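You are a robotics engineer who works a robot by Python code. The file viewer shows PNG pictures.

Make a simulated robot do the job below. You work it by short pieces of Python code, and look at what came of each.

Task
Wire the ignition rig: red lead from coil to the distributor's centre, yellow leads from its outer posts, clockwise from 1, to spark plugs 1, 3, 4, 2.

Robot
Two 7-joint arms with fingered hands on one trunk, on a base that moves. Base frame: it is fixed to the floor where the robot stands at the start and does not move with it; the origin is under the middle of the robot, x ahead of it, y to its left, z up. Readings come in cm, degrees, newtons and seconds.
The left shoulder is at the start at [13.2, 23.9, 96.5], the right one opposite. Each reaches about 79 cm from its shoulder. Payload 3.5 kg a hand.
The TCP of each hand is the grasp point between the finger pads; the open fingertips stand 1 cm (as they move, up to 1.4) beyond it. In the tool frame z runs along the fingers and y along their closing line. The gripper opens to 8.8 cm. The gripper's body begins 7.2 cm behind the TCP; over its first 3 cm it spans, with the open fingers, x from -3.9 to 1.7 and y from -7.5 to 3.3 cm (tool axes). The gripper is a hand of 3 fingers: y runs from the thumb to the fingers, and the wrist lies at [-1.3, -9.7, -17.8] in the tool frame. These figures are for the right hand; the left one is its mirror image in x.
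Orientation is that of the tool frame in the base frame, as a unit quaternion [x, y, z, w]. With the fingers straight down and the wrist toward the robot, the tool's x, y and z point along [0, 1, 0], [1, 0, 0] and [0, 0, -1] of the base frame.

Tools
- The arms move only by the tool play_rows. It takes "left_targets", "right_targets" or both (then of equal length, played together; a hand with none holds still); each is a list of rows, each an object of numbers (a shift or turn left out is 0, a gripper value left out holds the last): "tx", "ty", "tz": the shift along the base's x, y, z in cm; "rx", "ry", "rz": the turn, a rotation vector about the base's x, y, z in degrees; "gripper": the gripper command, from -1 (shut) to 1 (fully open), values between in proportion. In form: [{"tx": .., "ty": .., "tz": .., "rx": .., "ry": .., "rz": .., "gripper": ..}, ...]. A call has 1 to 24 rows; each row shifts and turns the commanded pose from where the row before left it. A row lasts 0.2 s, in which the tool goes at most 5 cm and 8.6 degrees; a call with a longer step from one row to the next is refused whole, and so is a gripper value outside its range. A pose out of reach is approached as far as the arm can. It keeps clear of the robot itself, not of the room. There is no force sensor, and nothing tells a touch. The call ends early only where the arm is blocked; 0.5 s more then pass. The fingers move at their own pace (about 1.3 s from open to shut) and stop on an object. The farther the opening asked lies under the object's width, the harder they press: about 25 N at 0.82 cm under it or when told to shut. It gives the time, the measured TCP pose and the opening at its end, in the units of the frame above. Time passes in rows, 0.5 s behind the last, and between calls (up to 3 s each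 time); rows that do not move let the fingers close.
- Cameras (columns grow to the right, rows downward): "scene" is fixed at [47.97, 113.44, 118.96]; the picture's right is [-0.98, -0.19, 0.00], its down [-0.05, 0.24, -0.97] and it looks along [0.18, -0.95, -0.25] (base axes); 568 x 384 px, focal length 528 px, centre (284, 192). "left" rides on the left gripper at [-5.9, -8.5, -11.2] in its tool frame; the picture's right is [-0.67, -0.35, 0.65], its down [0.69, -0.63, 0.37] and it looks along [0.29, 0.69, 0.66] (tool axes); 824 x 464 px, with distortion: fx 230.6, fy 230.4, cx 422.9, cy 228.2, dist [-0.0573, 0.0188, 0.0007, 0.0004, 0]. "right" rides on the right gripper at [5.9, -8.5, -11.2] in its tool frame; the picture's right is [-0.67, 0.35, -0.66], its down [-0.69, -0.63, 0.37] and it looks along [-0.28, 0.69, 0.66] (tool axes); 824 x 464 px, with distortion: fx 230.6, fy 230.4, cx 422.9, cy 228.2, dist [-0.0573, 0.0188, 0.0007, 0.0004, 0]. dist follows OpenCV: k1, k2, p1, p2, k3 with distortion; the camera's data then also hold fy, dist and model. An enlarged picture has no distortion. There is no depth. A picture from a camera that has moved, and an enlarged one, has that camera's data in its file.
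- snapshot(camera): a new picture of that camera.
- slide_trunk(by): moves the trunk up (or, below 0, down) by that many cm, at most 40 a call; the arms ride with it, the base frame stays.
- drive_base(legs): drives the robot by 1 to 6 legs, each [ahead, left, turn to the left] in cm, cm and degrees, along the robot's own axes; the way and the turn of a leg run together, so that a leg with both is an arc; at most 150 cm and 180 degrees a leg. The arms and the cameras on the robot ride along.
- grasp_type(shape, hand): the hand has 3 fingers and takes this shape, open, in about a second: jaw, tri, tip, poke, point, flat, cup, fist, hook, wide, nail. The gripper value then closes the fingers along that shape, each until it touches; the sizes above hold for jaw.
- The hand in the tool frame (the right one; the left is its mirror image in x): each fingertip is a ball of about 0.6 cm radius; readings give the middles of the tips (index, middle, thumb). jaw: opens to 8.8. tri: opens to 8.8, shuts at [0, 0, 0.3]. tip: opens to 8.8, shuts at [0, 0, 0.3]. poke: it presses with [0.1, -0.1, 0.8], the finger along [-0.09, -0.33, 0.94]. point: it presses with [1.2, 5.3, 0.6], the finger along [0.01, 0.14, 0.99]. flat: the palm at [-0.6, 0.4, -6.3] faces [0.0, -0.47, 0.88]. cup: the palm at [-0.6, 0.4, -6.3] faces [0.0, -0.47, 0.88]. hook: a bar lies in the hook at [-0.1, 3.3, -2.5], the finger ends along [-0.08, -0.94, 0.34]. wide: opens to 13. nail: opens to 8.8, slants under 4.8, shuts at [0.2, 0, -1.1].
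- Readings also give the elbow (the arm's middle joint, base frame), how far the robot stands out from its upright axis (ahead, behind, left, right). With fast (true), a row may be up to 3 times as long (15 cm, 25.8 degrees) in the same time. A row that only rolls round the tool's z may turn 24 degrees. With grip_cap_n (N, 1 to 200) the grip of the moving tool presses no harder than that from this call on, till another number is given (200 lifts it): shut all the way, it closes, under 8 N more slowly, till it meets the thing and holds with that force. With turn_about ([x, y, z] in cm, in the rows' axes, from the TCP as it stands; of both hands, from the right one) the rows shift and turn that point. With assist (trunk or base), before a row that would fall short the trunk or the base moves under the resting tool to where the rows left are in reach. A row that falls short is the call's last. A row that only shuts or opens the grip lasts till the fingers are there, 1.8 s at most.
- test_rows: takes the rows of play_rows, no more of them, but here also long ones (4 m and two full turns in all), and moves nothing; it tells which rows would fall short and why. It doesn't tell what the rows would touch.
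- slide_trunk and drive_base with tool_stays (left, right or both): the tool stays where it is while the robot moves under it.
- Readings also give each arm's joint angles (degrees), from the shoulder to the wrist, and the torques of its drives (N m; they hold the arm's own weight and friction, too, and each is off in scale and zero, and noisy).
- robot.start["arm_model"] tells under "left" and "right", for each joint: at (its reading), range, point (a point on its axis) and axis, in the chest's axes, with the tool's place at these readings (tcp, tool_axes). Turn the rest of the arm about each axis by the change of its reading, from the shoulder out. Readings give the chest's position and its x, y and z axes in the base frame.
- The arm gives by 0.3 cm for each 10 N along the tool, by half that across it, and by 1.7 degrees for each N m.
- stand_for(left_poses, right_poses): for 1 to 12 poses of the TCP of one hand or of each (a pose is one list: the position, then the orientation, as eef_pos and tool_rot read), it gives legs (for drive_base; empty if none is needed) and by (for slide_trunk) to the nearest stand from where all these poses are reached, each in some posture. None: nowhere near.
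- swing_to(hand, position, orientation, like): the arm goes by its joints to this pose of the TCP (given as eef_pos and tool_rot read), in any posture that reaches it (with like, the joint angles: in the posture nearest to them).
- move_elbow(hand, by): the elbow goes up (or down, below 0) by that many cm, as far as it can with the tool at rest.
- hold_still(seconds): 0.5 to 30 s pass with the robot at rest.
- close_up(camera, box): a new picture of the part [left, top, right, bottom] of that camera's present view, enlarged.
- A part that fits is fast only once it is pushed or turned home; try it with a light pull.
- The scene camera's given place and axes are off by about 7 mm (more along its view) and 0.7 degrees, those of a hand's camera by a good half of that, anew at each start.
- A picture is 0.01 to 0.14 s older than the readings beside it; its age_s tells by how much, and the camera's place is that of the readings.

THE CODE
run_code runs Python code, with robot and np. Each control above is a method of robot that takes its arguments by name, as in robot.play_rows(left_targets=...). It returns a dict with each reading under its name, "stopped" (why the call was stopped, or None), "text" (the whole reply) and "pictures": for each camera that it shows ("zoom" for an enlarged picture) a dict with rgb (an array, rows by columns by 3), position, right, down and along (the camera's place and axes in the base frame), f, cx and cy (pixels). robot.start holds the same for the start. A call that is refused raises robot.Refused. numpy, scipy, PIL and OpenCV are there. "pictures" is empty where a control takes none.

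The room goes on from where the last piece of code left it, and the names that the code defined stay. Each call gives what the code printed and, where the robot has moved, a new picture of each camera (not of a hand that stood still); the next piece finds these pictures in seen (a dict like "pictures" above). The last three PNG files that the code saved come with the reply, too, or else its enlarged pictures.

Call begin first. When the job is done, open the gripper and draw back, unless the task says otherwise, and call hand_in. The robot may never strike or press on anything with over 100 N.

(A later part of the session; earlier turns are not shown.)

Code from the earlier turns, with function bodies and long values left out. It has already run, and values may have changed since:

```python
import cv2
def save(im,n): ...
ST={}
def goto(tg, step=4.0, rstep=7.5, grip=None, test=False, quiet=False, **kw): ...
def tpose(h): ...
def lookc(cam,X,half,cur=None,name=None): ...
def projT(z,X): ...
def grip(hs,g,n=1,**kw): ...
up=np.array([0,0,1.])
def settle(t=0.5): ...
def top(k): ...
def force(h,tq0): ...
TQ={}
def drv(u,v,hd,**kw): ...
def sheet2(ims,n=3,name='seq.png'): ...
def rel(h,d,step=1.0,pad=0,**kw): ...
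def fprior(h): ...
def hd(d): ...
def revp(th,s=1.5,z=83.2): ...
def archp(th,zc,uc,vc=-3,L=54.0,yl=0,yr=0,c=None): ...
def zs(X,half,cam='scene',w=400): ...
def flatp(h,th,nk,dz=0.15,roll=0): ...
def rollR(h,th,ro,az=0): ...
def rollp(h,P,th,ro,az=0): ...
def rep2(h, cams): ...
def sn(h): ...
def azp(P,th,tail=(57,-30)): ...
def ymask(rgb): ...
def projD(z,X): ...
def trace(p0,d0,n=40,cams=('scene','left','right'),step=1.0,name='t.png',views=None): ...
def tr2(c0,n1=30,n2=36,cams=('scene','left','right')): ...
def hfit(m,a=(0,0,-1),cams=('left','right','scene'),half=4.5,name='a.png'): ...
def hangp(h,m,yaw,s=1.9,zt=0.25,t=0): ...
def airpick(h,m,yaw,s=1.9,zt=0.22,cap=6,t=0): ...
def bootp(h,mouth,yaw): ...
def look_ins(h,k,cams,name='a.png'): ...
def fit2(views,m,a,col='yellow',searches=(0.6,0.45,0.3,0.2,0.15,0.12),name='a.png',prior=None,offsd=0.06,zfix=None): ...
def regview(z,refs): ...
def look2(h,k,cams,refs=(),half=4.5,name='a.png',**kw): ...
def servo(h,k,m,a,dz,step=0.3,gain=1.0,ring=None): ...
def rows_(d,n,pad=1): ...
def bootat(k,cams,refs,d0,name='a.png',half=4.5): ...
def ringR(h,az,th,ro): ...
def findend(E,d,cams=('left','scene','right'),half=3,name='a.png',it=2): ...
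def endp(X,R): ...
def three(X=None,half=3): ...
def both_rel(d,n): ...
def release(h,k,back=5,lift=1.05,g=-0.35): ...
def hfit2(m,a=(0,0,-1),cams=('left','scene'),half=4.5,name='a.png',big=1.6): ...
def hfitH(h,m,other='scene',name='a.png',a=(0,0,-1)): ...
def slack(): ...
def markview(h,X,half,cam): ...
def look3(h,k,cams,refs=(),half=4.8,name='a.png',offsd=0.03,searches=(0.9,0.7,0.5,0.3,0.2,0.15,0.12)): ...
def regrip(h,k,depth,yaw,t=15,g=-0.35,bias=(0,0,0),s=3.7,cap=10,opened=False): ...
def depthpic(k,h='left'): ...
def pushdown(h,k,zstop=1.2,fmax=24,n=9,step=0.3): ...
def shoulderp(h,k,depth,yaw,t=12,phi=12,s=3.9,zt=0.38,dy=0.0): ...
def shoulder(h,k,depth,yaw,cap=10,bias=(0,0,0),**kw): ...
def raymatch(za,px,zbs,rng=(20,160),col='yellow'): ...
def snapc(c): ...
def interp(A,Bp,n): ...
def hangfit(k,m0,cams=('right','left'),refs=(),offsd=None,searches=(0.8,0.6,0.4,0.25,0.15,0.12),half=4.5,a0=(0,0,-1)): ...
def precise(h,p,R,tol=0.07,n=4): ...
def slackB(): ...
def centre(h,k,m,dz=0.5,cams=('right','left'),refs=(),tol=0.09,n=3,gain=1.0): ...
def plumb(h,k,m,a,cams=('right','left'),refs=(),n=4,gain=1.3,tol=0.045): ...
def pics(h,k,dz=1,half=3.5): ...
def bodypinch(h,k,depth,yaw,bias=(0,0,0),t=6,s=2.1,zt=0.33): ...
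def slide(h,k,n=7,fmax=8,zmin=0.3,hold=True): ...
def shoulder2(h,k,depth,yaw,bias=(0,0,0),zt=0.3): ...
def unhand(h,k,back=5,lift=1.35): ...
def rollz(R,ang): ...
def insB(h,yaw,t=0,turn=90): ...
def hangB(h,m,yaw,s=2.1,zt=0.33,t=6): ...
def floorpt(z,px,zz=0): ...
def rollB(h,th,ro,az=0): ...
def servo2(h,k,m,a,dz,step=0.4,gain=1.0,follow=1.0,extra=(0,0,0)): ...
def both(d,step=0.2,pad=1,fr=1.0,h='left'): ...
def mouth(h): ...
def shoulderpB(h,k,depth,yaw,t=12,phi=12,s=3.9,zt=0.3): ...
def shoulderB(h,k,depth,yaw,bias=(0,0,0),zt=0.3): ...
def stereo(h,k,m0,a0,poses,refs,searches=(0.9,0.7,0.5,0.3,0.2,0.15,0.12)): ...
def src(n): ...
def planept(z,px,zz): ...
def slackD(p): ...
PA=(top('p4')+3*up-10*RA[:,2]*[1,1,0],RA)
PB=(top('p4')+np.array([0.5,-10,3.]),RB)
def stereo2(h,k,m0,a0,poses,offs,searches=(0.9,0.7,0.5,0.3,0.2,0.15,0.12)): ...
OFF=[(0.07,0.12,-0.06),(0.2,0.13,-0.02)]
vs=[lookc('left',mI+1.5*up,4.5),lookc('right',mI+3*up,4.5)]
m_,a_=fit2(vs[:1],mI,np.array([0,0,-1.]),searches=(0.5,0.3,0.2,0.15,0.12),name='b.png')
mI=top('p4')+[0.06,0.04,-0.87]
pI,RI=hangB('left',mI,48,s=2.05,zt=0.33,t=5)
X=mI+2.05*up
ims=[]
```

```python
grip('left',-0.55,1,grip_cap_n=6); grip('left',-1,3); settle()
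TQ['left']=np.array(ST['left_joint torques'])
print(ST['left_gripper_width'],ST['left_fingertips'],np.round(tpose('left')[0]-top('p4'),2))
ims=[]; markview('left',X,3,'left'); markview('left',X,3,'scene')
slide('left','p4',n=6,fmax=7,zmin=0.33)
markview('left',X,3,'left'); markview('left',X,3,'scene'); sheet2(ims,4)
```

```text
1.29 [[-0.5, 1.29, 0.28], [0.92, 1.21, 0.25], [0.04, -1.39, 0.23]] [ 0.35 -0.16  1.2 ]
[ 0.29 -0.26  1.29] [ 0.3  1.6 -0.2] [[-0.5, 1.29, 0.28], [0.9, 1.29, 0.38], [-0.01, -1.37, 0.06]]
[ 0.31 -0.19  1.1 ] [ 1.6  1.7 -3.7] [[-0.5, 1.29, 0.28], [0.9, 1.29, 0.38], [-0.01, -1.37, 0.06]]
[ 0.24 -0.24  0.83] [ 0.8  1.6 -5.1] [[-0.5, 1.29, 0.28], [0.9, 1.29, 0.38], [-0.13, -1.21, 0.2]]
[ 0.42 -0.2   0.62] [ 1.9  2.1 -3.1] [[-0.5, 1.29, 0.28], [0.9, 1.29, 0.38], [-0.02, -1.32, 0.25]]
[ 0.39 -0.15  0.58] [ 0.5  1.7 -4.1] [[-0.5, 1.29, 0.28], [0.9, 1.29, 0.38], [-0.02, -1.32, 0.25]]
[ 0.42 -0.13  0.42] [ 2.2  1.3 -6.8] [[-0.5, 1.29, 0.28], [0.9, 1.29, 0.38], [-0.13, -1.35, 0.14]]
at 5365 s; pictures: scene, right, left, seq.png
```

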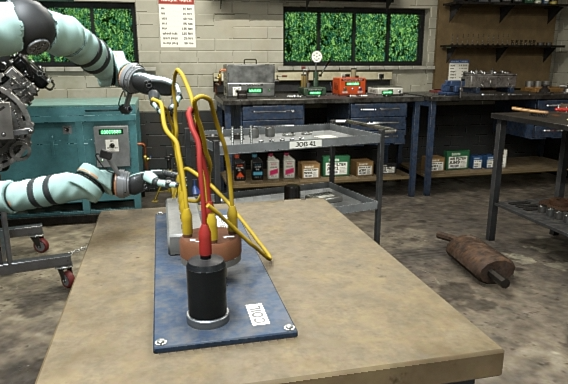

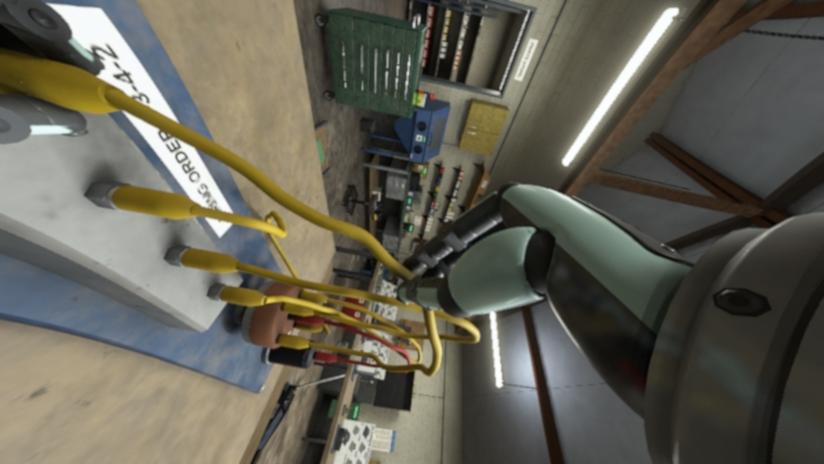

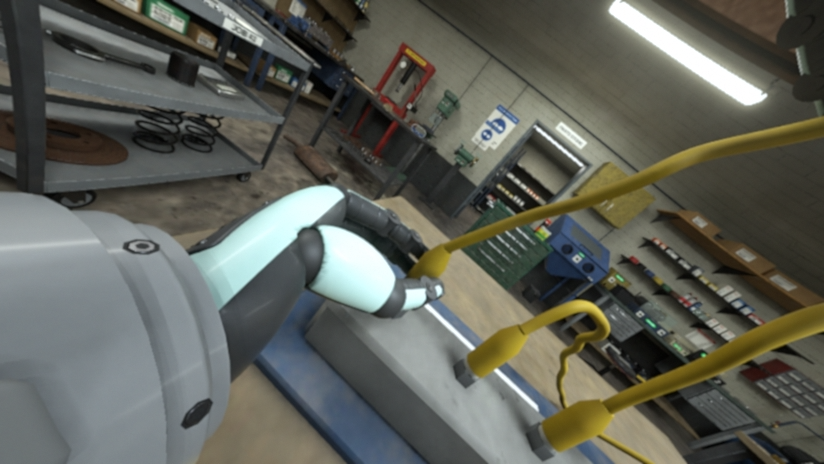

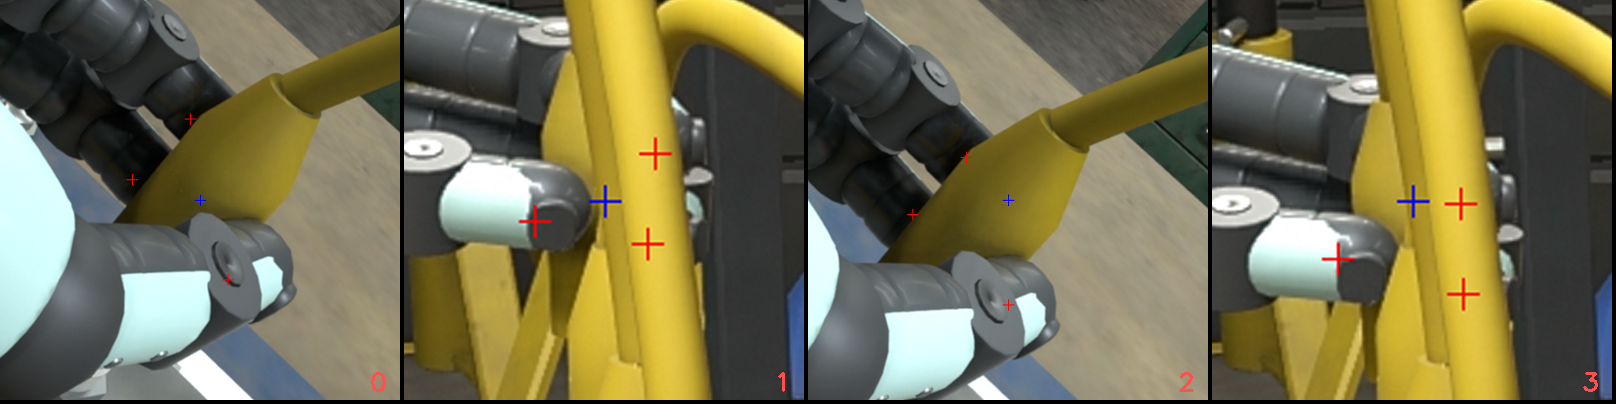

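```python
h='left'
rel(h,[0,0,0.45],step=0.2,pad=1); grip(h,-0.6,2); grip(h,-0.45,2)
pS,RS=shoulderpB(h,'p4',1.55,48,zt=0.3); pS=pS+[0.0,0.05,0]
goto({h:(pS,RS)},step=0.4,rstep=2,quiet=True); settle()
for i in range(7):
    e=pS-tpose(h)[0]; print(np.round(-e,2))
    if np.abs(e).max()<0.09: break
    rel(h,0.45*e,step=0.1,pad=3)
if np.abs(pS-tpose(h)[0]).max()<0.14:
    grip(h,-0.55,1,grip_cap_n=10); grip(h,-1,3); print(np.round(tpose(h)[0]-top('p4'),2),ST[h+'_fingertips']); TQ[h]=np.array(ST[h+'_joint torques'])
    rel('right',[0,0,-0.6],step=0.2,pad=1)
ims=[]; markview('left',X,3,'left'); markview('left',X,3,'scene'); markview('left',X+up,3,'right'); sheet2(ims,3)
```

```text
[-0.02  0.16 -0.11]
[-0.03 -0.18 -0.03]
[-0.07  0.02  0.02]
[ 0.2  -0.08  2.23] [[-0.44, 0.75, 0.28], [0.94, 1.44, 0.26], [0.03, -0.99, 0.25]]
at 5375 s; pictures: scene, right, left, seq.png
```

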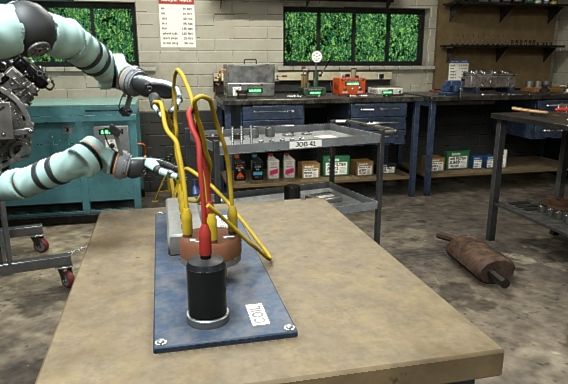

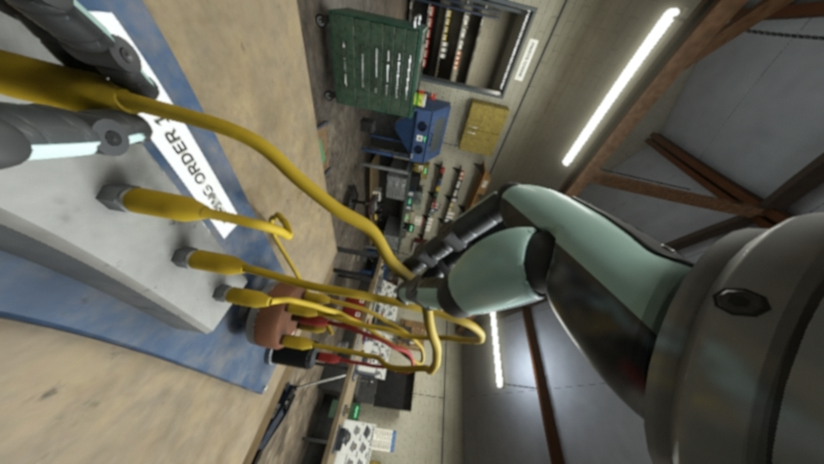

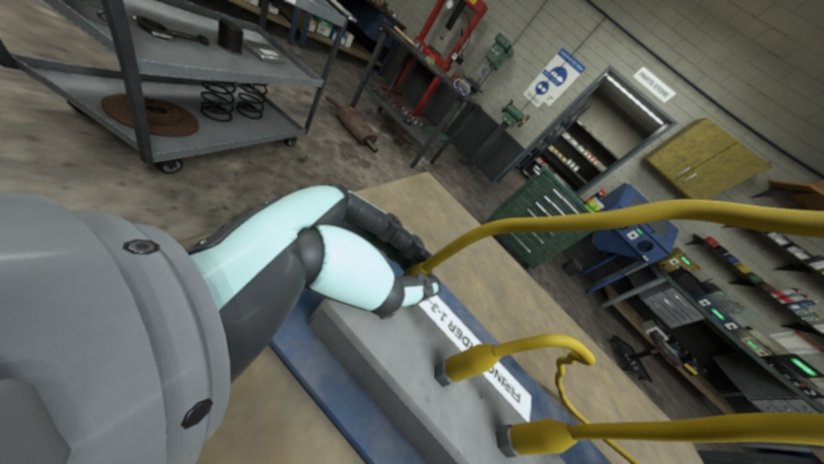

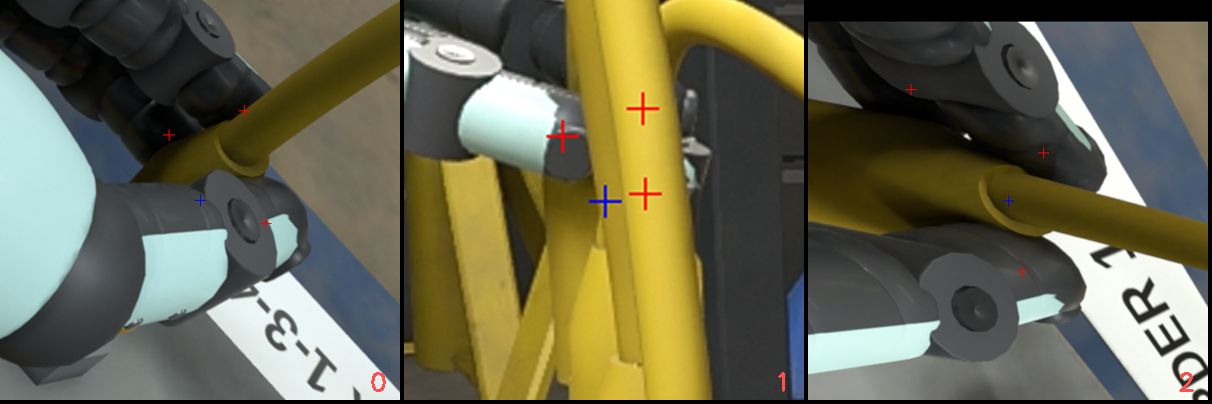

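```python
TQ['left']=np.array(ST['left_joint torques'])
pushdown('left','p4',zstop=1.05,fmax=17)
ims=[]; markview('left',X,3,'left'); markview('left',X-0.7*up,3,'scene'); markview('left',X+up,3,'right'); sheet2(ims,3)
```

```text
[ 0.25 -0.14  2.18] [-0.1 -0.3 -4.2] [[-0.44, 0.75, 0.28], [0.94, 1.44, 0.26], [0.03, -0.99, 0.25]]
[ 0.22 -0.21  1.85] [ 2.7  1.5 -8.8] [[-0.43, 0.82, 0.26], [0.94, 1.44, 0.26], [-0.12, -0.97, 0.22]]
[ 0.27 -0.18  1.76] [  2.2   0.6 -12. ] [[-0.43, 0.82, 0.26], [0.94, 1.44, 0.26], [-0.12, -0.97, 0.22]]
[ 0.17 -0.03  1.44] [  3.9  -0.4 -11.6] [[-0.43, 0.82, 0.26], [0.94, 1.44, 0.26], [-0.28, -0.96, 0.21]]
[0.21 0.11 1.17] [  1.5   0.2 -14.7] [[-0.54, 0.73, 0.34], [0.94, 1.44, 0.26], [-0.2, -1.15, 0.17]]
[ 0.26 -0.06  1.12] [  4.3  -0.3 -17.8] [[-0.54, 0.73, 0.34], [0.94, 1.44, 0.26], [-0.21, -1.14, 0.2]]
at 5380 s; pictures: scene, left, seq.png
```

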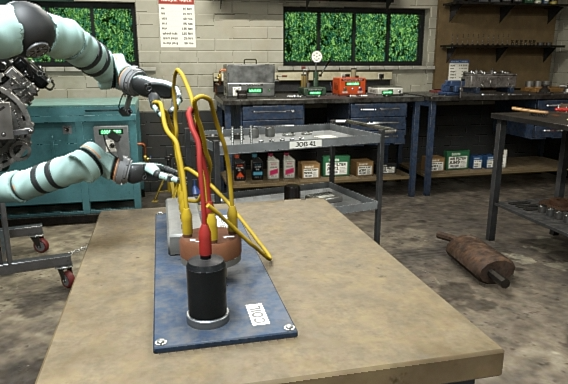

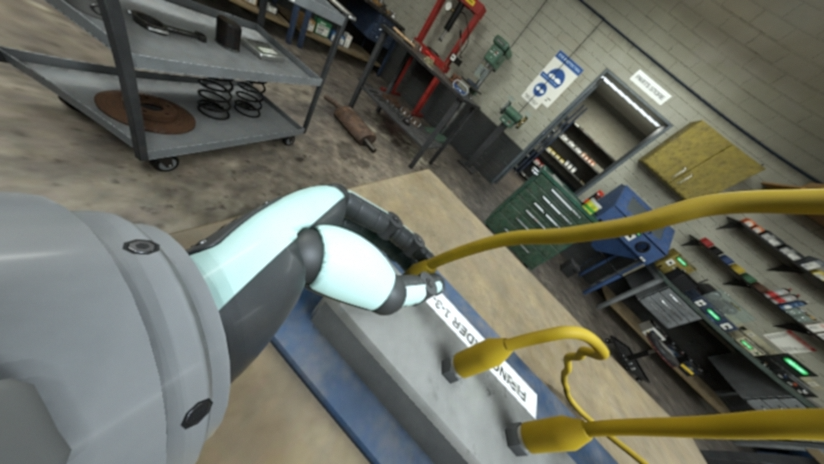

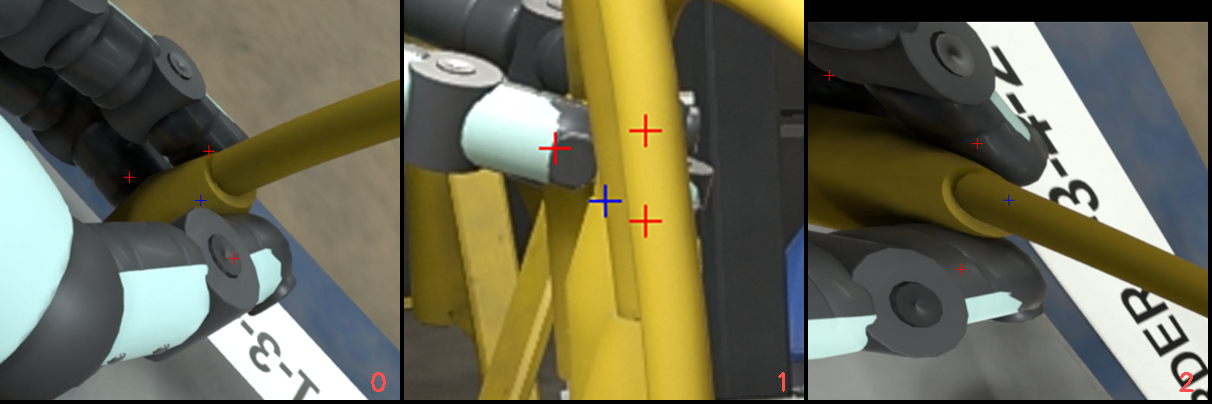

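```python
unhand('left','p4',back=7)
mS,aS=stereo2('left','p4',top('p4')+[0,0,-2.2],np.array([0,0,-1.]),[PA,PB],OFF,searches=(0.5,0.3,0.2,0.15,0.12))
```

```text
[ 0.19 -0.09  1.48] [ 1.2 -1.7  3. ]
   fit n [81, 81] med 0.011 off [[-0.04, 0.04], [0.02, -0.05]]
mouth-top [-0.16  0.08 -2.29] axis [-0.02 -0.   -1.  ]
at 5389 s; pictures: scene, left, a.png
```

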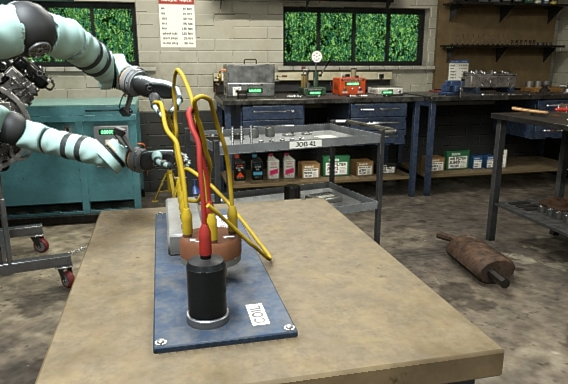

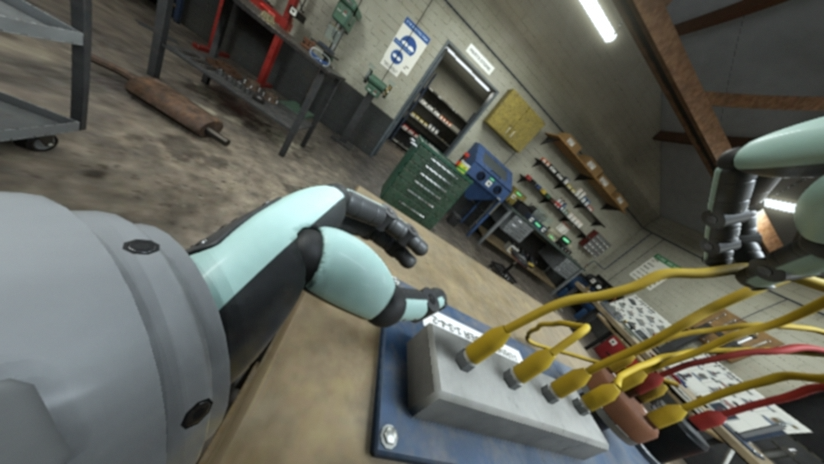

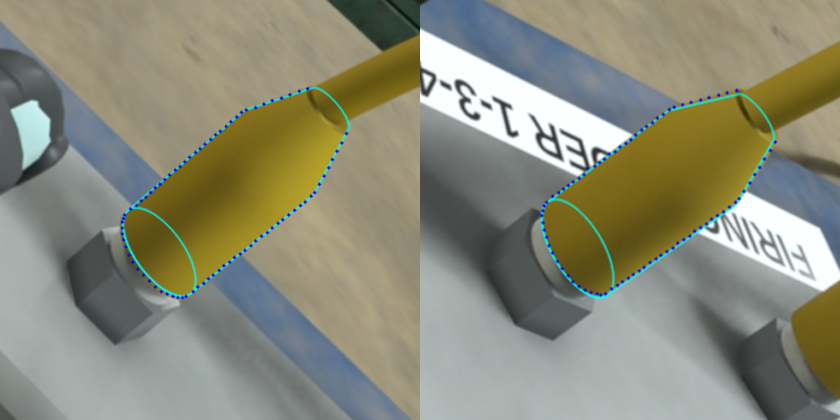

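```python
def approach(h,p,R,tol=0.09):
    goto({h:(p,R)},step=0.4,rstep=2,quiet=True); settle()
    for i in range(7):
        e=p-tpose(h)[0]
        if np.abs(e).max()<tol: break
        rel(h,0.45*e,step=0.1,pad=3)
    print('err',np.round(tpose(h)[0]-p,2))
def pulltest(h,k,yaw,bias=(0,0,0),fmax=4.5):
    mI=top(k)+np.array(bias)+[0,0,-2.2]; pI,RI=hangB(h,mI,yaw,s=2.0,zt=0.3,t=5)
    goto({h:(pI-4*RI[:,2]*[1,1,0],RI)},step=1.2,rstep=4,quiet=True); goto({h:(pI-0.8*RI[:,2]*[1,1,0],RI)},step=0.5,quiet=True); approach(h,pI,RI)
    grip(h,-0.55,1,grip_cap_n=8); grip(h,-1,3); settle(); t0=np.array(ST[h+'_joint torques']); z0=tpose(h)[0][2]; print(ST[h+'_fingertips']); n=0
    for i in range(5):
        rel(h,[0,0,0.15],step=0.15,pad=2); n+=1; F=force(h,t0); print(round(tpose(h)[0][2]-z0,2),np.round(F,1))
        if F[2]>fmax: break
    rel(h,[0,0,-0.15*n],step=0.15,pad=1); grip(h,-0.55,1); grip(h,-0.38,2)
    p,R=tpose(h); goto({h:(p-7*R[:,2]*[1,1,0]+[0,0,1.5],R)},step=1,quiet=True); settle()
goto({'left':PA},step=2,rstep=6,quiet=True)
pulltest('left','p4',48,bias=(0.0,0.08,0))
mS,aS=stereo2('left','p4',top('p4')+[0,0,-2.2],np.array([0,0,-1.]),[PA,PB],OFF,searches=(0.5,0.3,0.2,0.15,0.12))
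```

```text
err [0.09 0.   0.05]
[[-0.38, 1.09, 0.36], [0.88, 1.15, 0.41], [-0.04, -1.4, 0.31]]
-0.01 [-0.2  0.2  0.5]
-0.03 [ 1.3 -0.8  4. ]
0.22 [-0.7 -0.4  7.1]
   fit n [81, 81] med 0.012 off [[0.03, -0.02], [-0.02, 0.11]]
mouth-top [-0.2   0.07 -2.27] axis [-0.01 -0.01 -1.  ]
at 5416 s; pictures: scene, a.png
```

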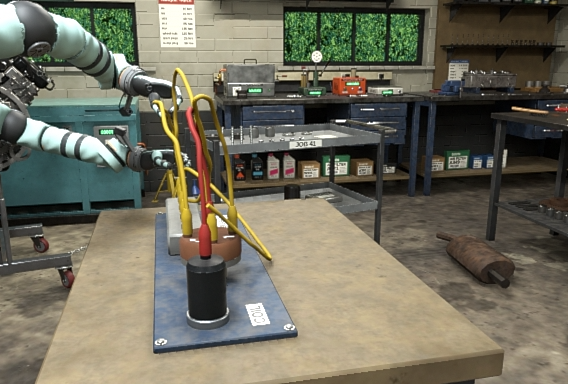

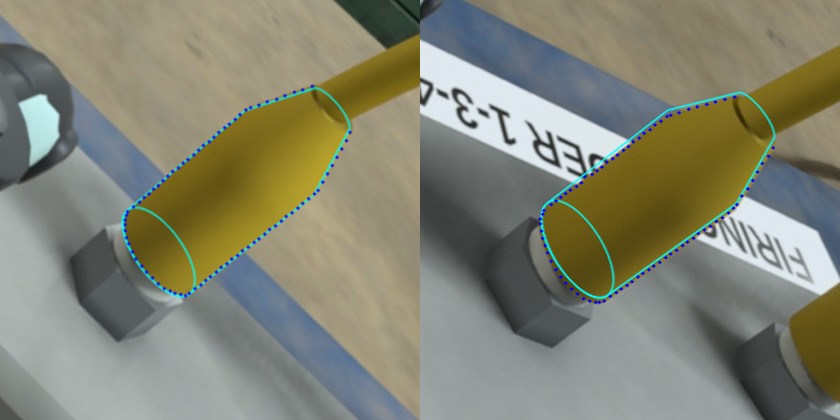

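```python
goto({'left':PA},step=2,rstep=6,quiet=True)
goto({'left':(np.array([99,-45,97.]),insB('left',45,5))},step=2,rstep=6)
goto({'right':(np.array([87.6,-25.8,106.9]),rollB('right',-44,25,-18))},step=0.3,rstep=1.2); print(ST['right_fingertips'])
robot.hold_still(seconds=1)
zl=snapc('left'); save(zl['rgb'],'b.png')
```

```text
left at [ 99.04 -45.18  97.01] err [ 0.04 -0.18  0.01] rot err 0.64 q [  2.  33. -14. 126.   4. -31. 130.] elb [145. -60.  91.] w 2.52
right at [ 87.62 -25.77 106.7 ] err [ 0.02  0.03 -0.2 ] rot err 0.37 q [ 117.   10. -104.   67.  110. -133.  123.] elb [109. -12. 126.] w 0.01
[[0.68, 0.48, 0.39], [-0.9, 0.51, 0.47], [0.12, -1.08, 0.45]]
at 5423 s; pictures: scene, right, left, b.png
```

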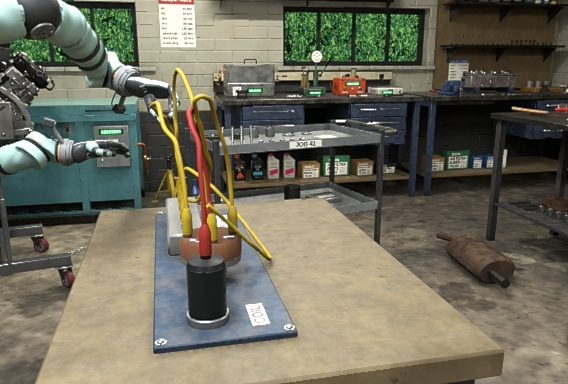

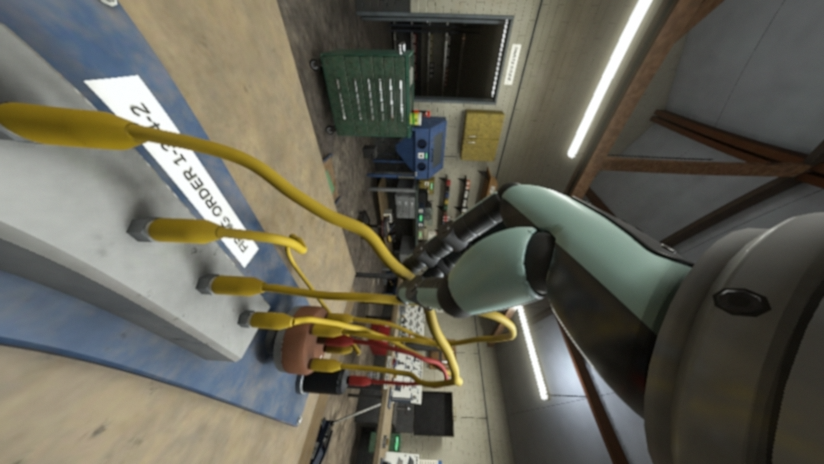

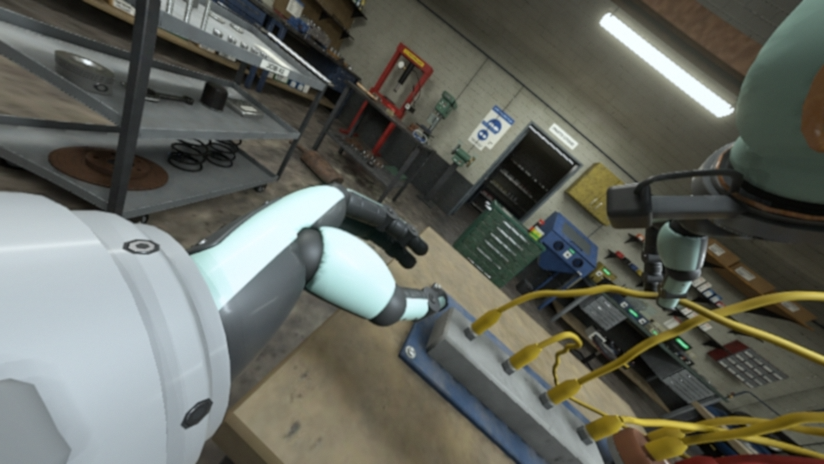

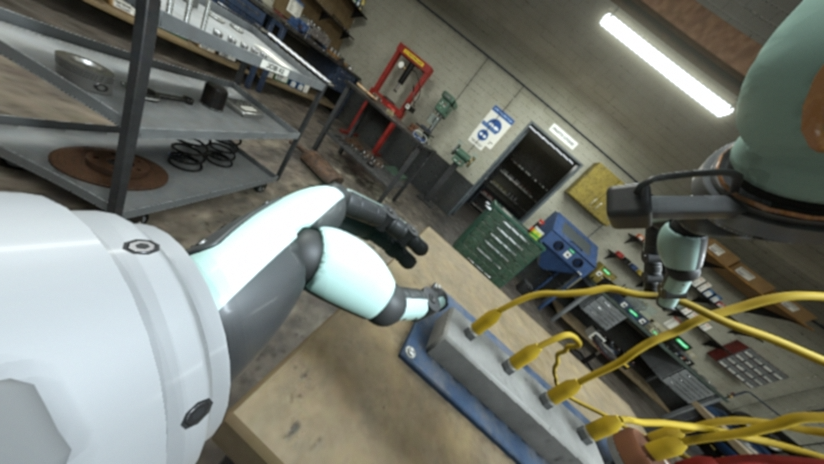

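```python
for g in (-0.88,-0.7,-0.4,-0.15): grip('right',g,2)
robot.hold_still(seconds=2)
print(ST['right_gripper_width']); zl=snapc('left'); save(zl['rgb'],'b.png')
```

```text
3.57
at 5429 s; pictures: scene, right, b.png
```

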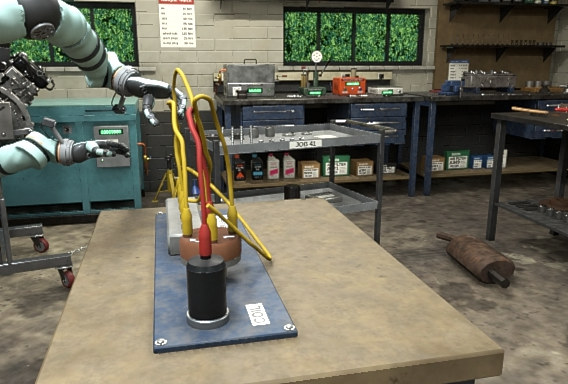

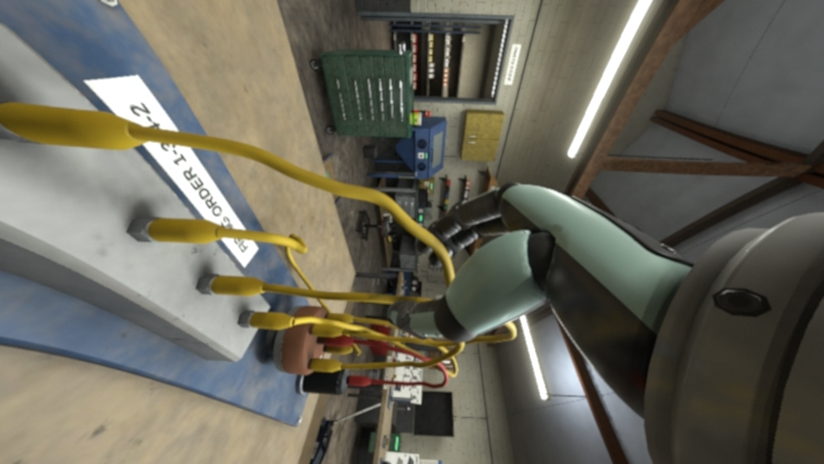

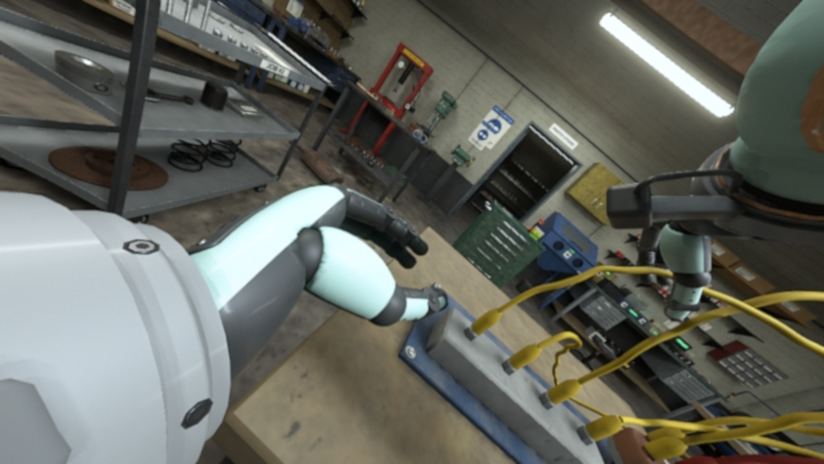

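```python
grip('right',0.15,2)
p,R=tpose('right'); print(np.round(R[:,2],2))
goto({'right':(p-4*R[:,2]+[0,0,0.5],R)},step=0.5); 
zl=snapc('left'); zr=snapc('right')
p,R=tpose('right'); goto({'right':(p-3*R[:,2]+[0,0.5,2],R)},step=0.6); robot.hold_still(seconds=2)
zl2=snapc('left'); save(np.vstack([zr['rgb'],zl2['rgb']]),'b.png')
```

```text
[-0.21  0.73 -0.65]
right at [ 88.29 -28.57 110.06] err [-0.19  0.12  0.29] rot err 0.26 q [ 120.    6. -102.   59.  112. -135.  119.] elb [110. -14. 127.] w 4.97
right at [ 89.04 -30.25 113.82] err [ 0.14  0.01 -0.2 ] rot err 0.10 q [ 123.    4. -100.   54.  114. -137.  115.] elb [112. -16. 128.] w 4.97
at 5436 s; pictures: scene, right, b.png
```

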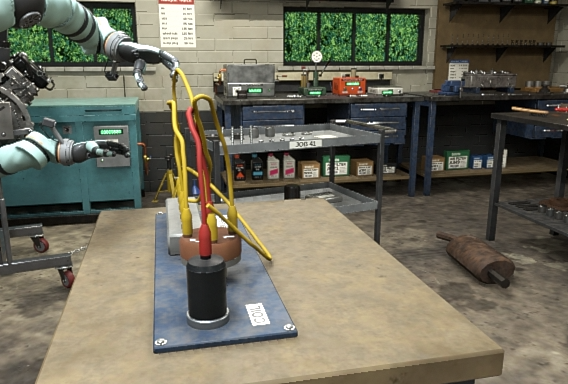

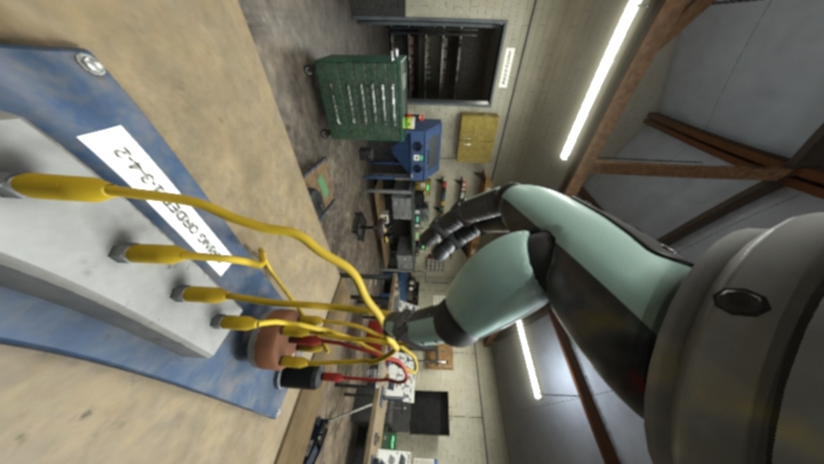

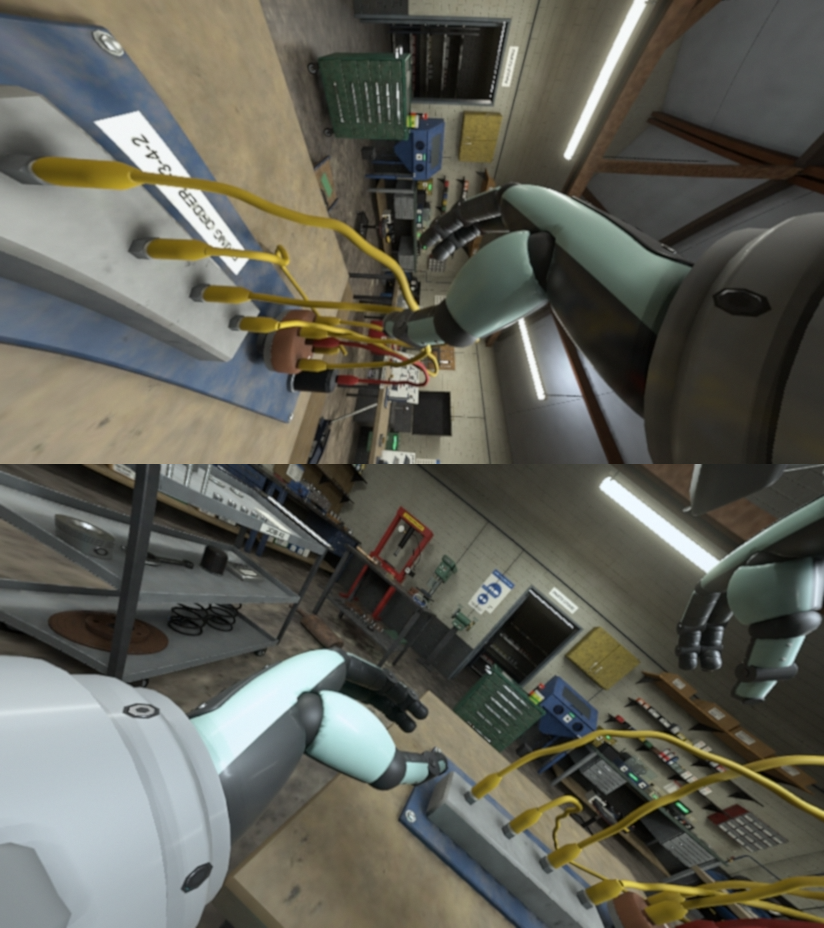

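```python
goto({'right':(np.array([95,-28,122.]),rollB('right',-25,25,-12))},step=1.5,rstep=4)
goto({'right':(np.array([102,-12,124.]),rollB('right',0,25,0))},step=2,rstep=5)
RV=insB('left',50,5)
goto({'left':(np.array([96,-36,93.5]),RV)},step=2,rstep=5); settle()
ims=[]
for k in ('p4','p3','p2','p1'): zs(top(k)-0.3*up,3.6,'left')
sheet2(ims,4,'b.png')
```

```text
right at [ 94.77 -28.3  121.96] err [-0.23 -0.3  -0.04] rot err 0.38 q [ 136.   25.  -94.   87.  121. -132.  133.] elb [112.  -7. 138.] w 4.97
right at [102.1  -11.81 124.06] err [0.1  0.19 0.06] rot err 0.27 q [ 131.   74.  -78.  138.  112. -116.  137.] elb [117.  18. 137.] w 4.97
left at [ 96.03 -36.19  93.52] err [ 0.03 -0.19  0.02] rot err 0.50 q [  4.  10. -22. 117. -16. -33. 127.] elb [143. -49.  87.] w 2.52
at 5444 s; pictures: scene, right, left, b.png
```

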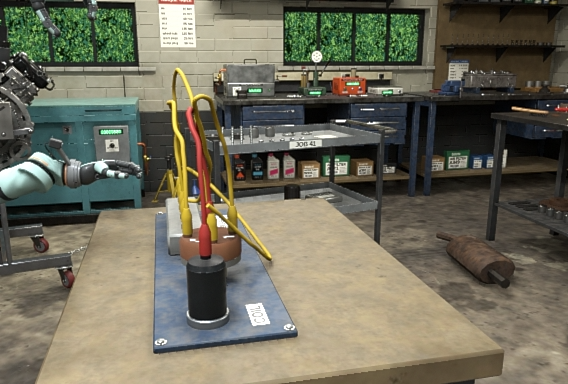

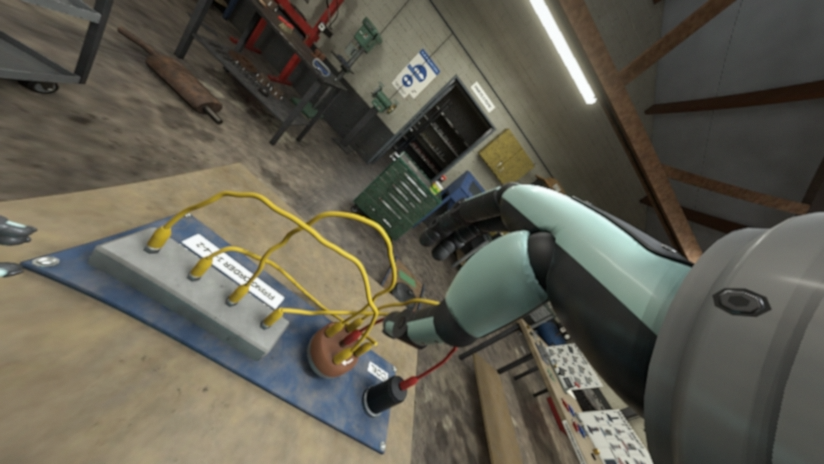

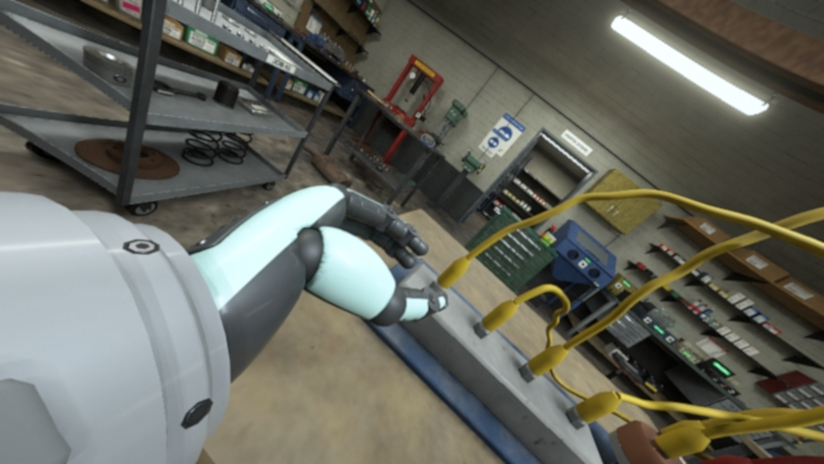

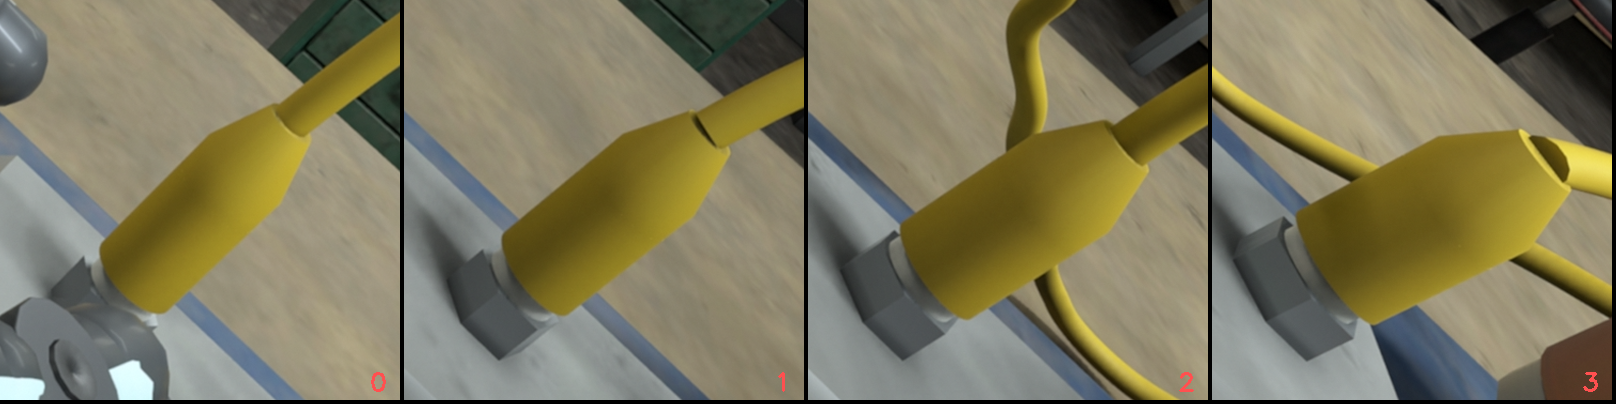

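```python
goto({'left':(np.array([98,-37,96.]),insB('left',42,5))},step=2,rstep=5,quiet=True)
drv(144,-3.5,-171); print(tpose('left')[0],tpose('right')[0])
RL=insB('left',42,5)
goto({'left':(top('dF')+2.3*up-9*RL[:,2]*[1,1,0],RL)},step=1.5,rstep=4); settle()
mL,aL=hangfit('dF',top('dF')+[0.0,0.05,-2.2],cams=('left','scene'),refs=(),searches=(0.4,0.3,0.2,0.15,0.12),offsd=[0.02,0.12])
ims=[]
zs(top('dL')+1.5*up,4,'left'); zs(top('dL')+1.5*up,4,'scene'); zs(top('dL')+1.5*up,4,'right'); sheet2(ims,3,'b.png')
```

```text
base [ 144.    -3.6 -170.9] None
[ 98.15 -21.71  95.88] [101.54   3.78 124.11]
left at [91.61 -5.71 95.4 ] err [-0.09  0.16  0.11] rot err 0.26 q [ 19.  -2. -34. 102. -25. -38. 134.] elb [134. -27.  88.] w 2.52
    left []
    scene []
   fit n [75, 65] med 0.011 off [[-0.0, -0.0], [0.2, 0.08]]
mouth-top [ 0.15  0.17 -2.07] axis [-0.01  0.01 -1.  ]
at 5450 s; pictures: scene, right, left, a.png, b.png
```

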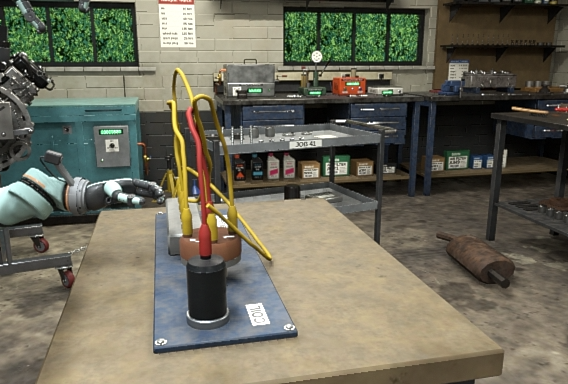

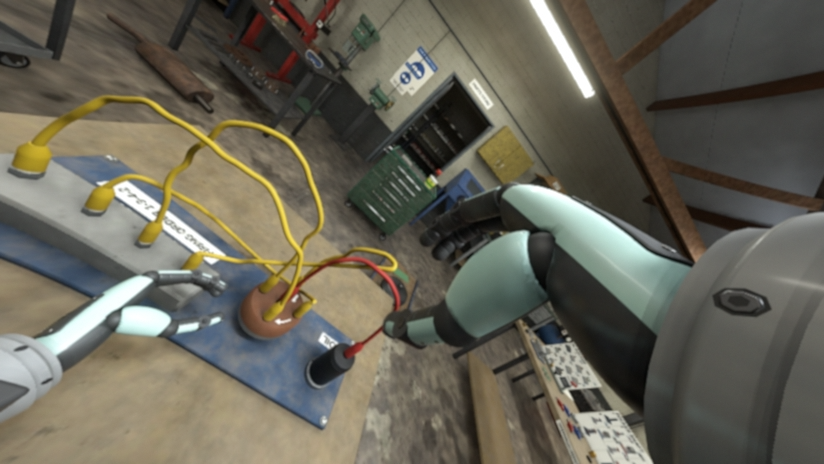

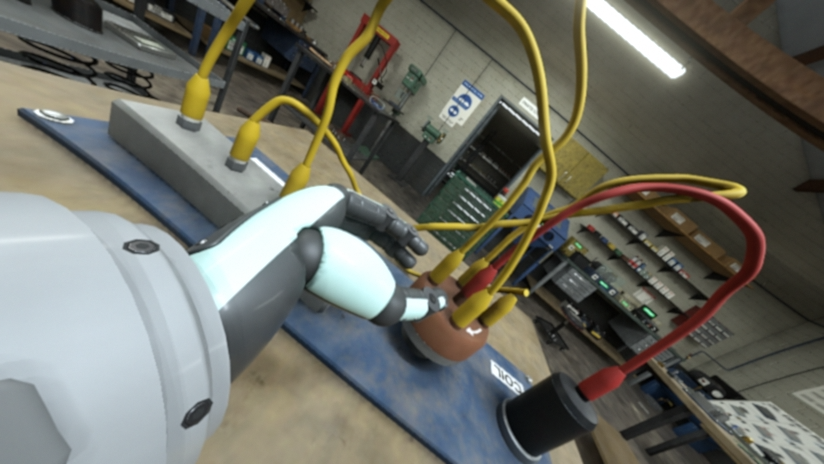

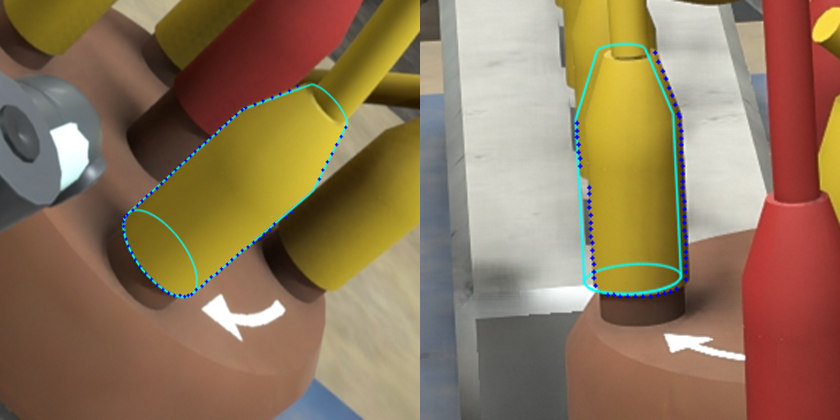

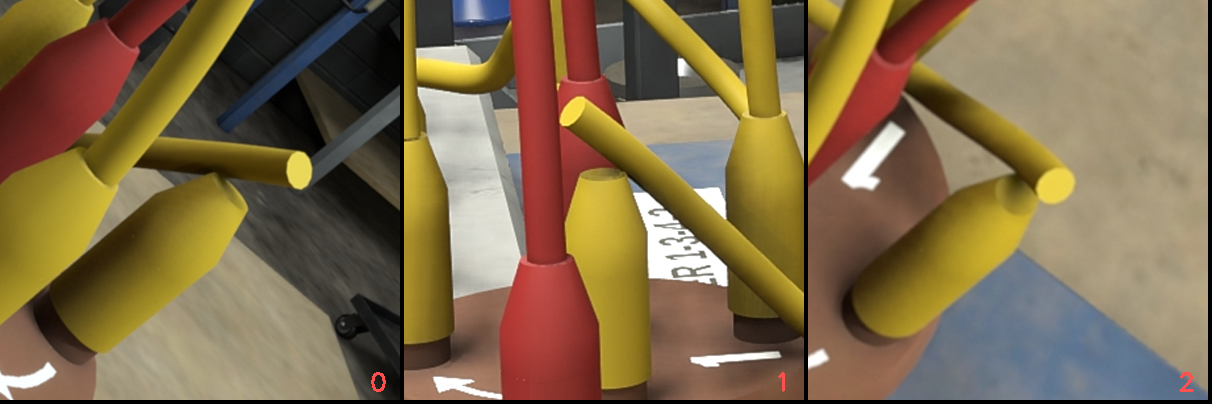

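```python
ims=[]; zs(top('dF')-0.3*up,3.6,'scene'); zs(top('dF')-0.3*up,3.6,'left')
pulltest('left','dF',42,bias=(0.0,0.03,0),fmax=3.8)
goto({'left':(top('dF')+2.3*up-9*RL[:,2]*[1,1,0],RL)},step=1.5,rstep=4,quiet=True); settle()
zs(top('dF')-0.3*up,3.6,'scene'); zs(top('dF')-0.3*up,3.6,'left'); sheet2(ims,4,'b.png')
```

```text
err [ 0.05 -0.05 -0.03]
[[-0.49, 1.15, 0.31], [1.01, 1.23, 0.29], [0.0, -1.25, 0.23]]
0.14 [-2.7  1.8  1.6]
0.23 [-5.4  0.7  5.1]
at 5469 s; pictures: scene, b.png
```

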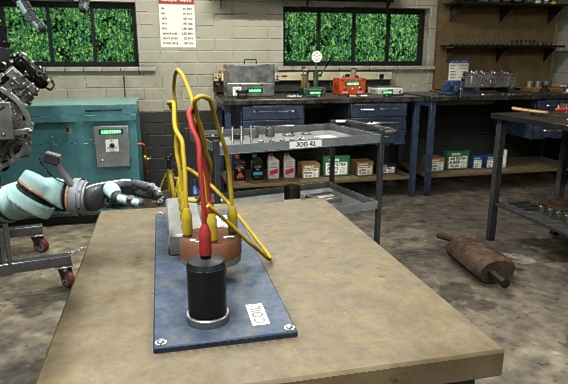

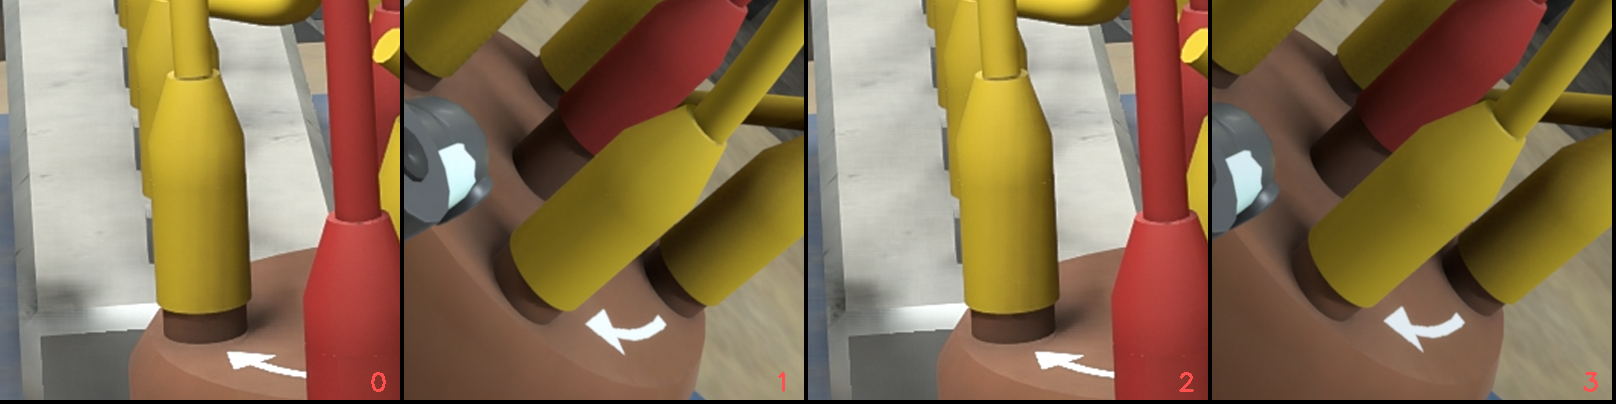

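```python
NL=top('dL')+2.03*up
Z=[lookc(c,NL+0.6*up,3) for c in ('left','scene','right')]
out=[]
for z in Z:
    im=np.ascontiguousarray(z['rgb']).copy()
    for dz,col in ((0,(0,0,255)),(1.0,(255,0,0)),(2.0,(0,255,0))):
        uv=projT(z,(NL+dz*up)[None])[0]; cv2.drawMarker(im,tuple(np.round(uv).astype(int).tolist()),col,cv2.MARKER_CROSS,14,1)
    print(z['cam'],im.shape); out.append(im)
H=max(i.shape[0] for i in out); save(np.hstack([np.pad(i,((0,H-i.shape[0]),(0,0),(0,0))) for i in out]),'b.png')
```

```text
left (460, 824, 3)
scene (384, 568, 3)
right (460, 824, 3)
at 5469 s; pictures: none, as the robot has not moved
```

View b.png

```text
The path b.png is not an absolute path, it should start with `/`. Maybe you meant /b.png?
```

```python
import os; print(os.getcwd())
cr=[]
for z,im in zip(Z,out):
    h_,w_=im.shape[:2]; uv=projT(z,(NL+0.6*up)[None])[0]; print(z['cam'],uv,z['f'])
    cr.append(np.pad(im,((0,460-h_),(0,824-w_),(0,0))))
save(np.vstack(cr),'c_end.png')
```

```text
/workdir/runs/start0
left [372.21 225.22] 1317.7
scene [259.78 190.37] 3164.0
right [412.4  239.07] 1306.0
at 5469 s; pictures: c_end.png
```

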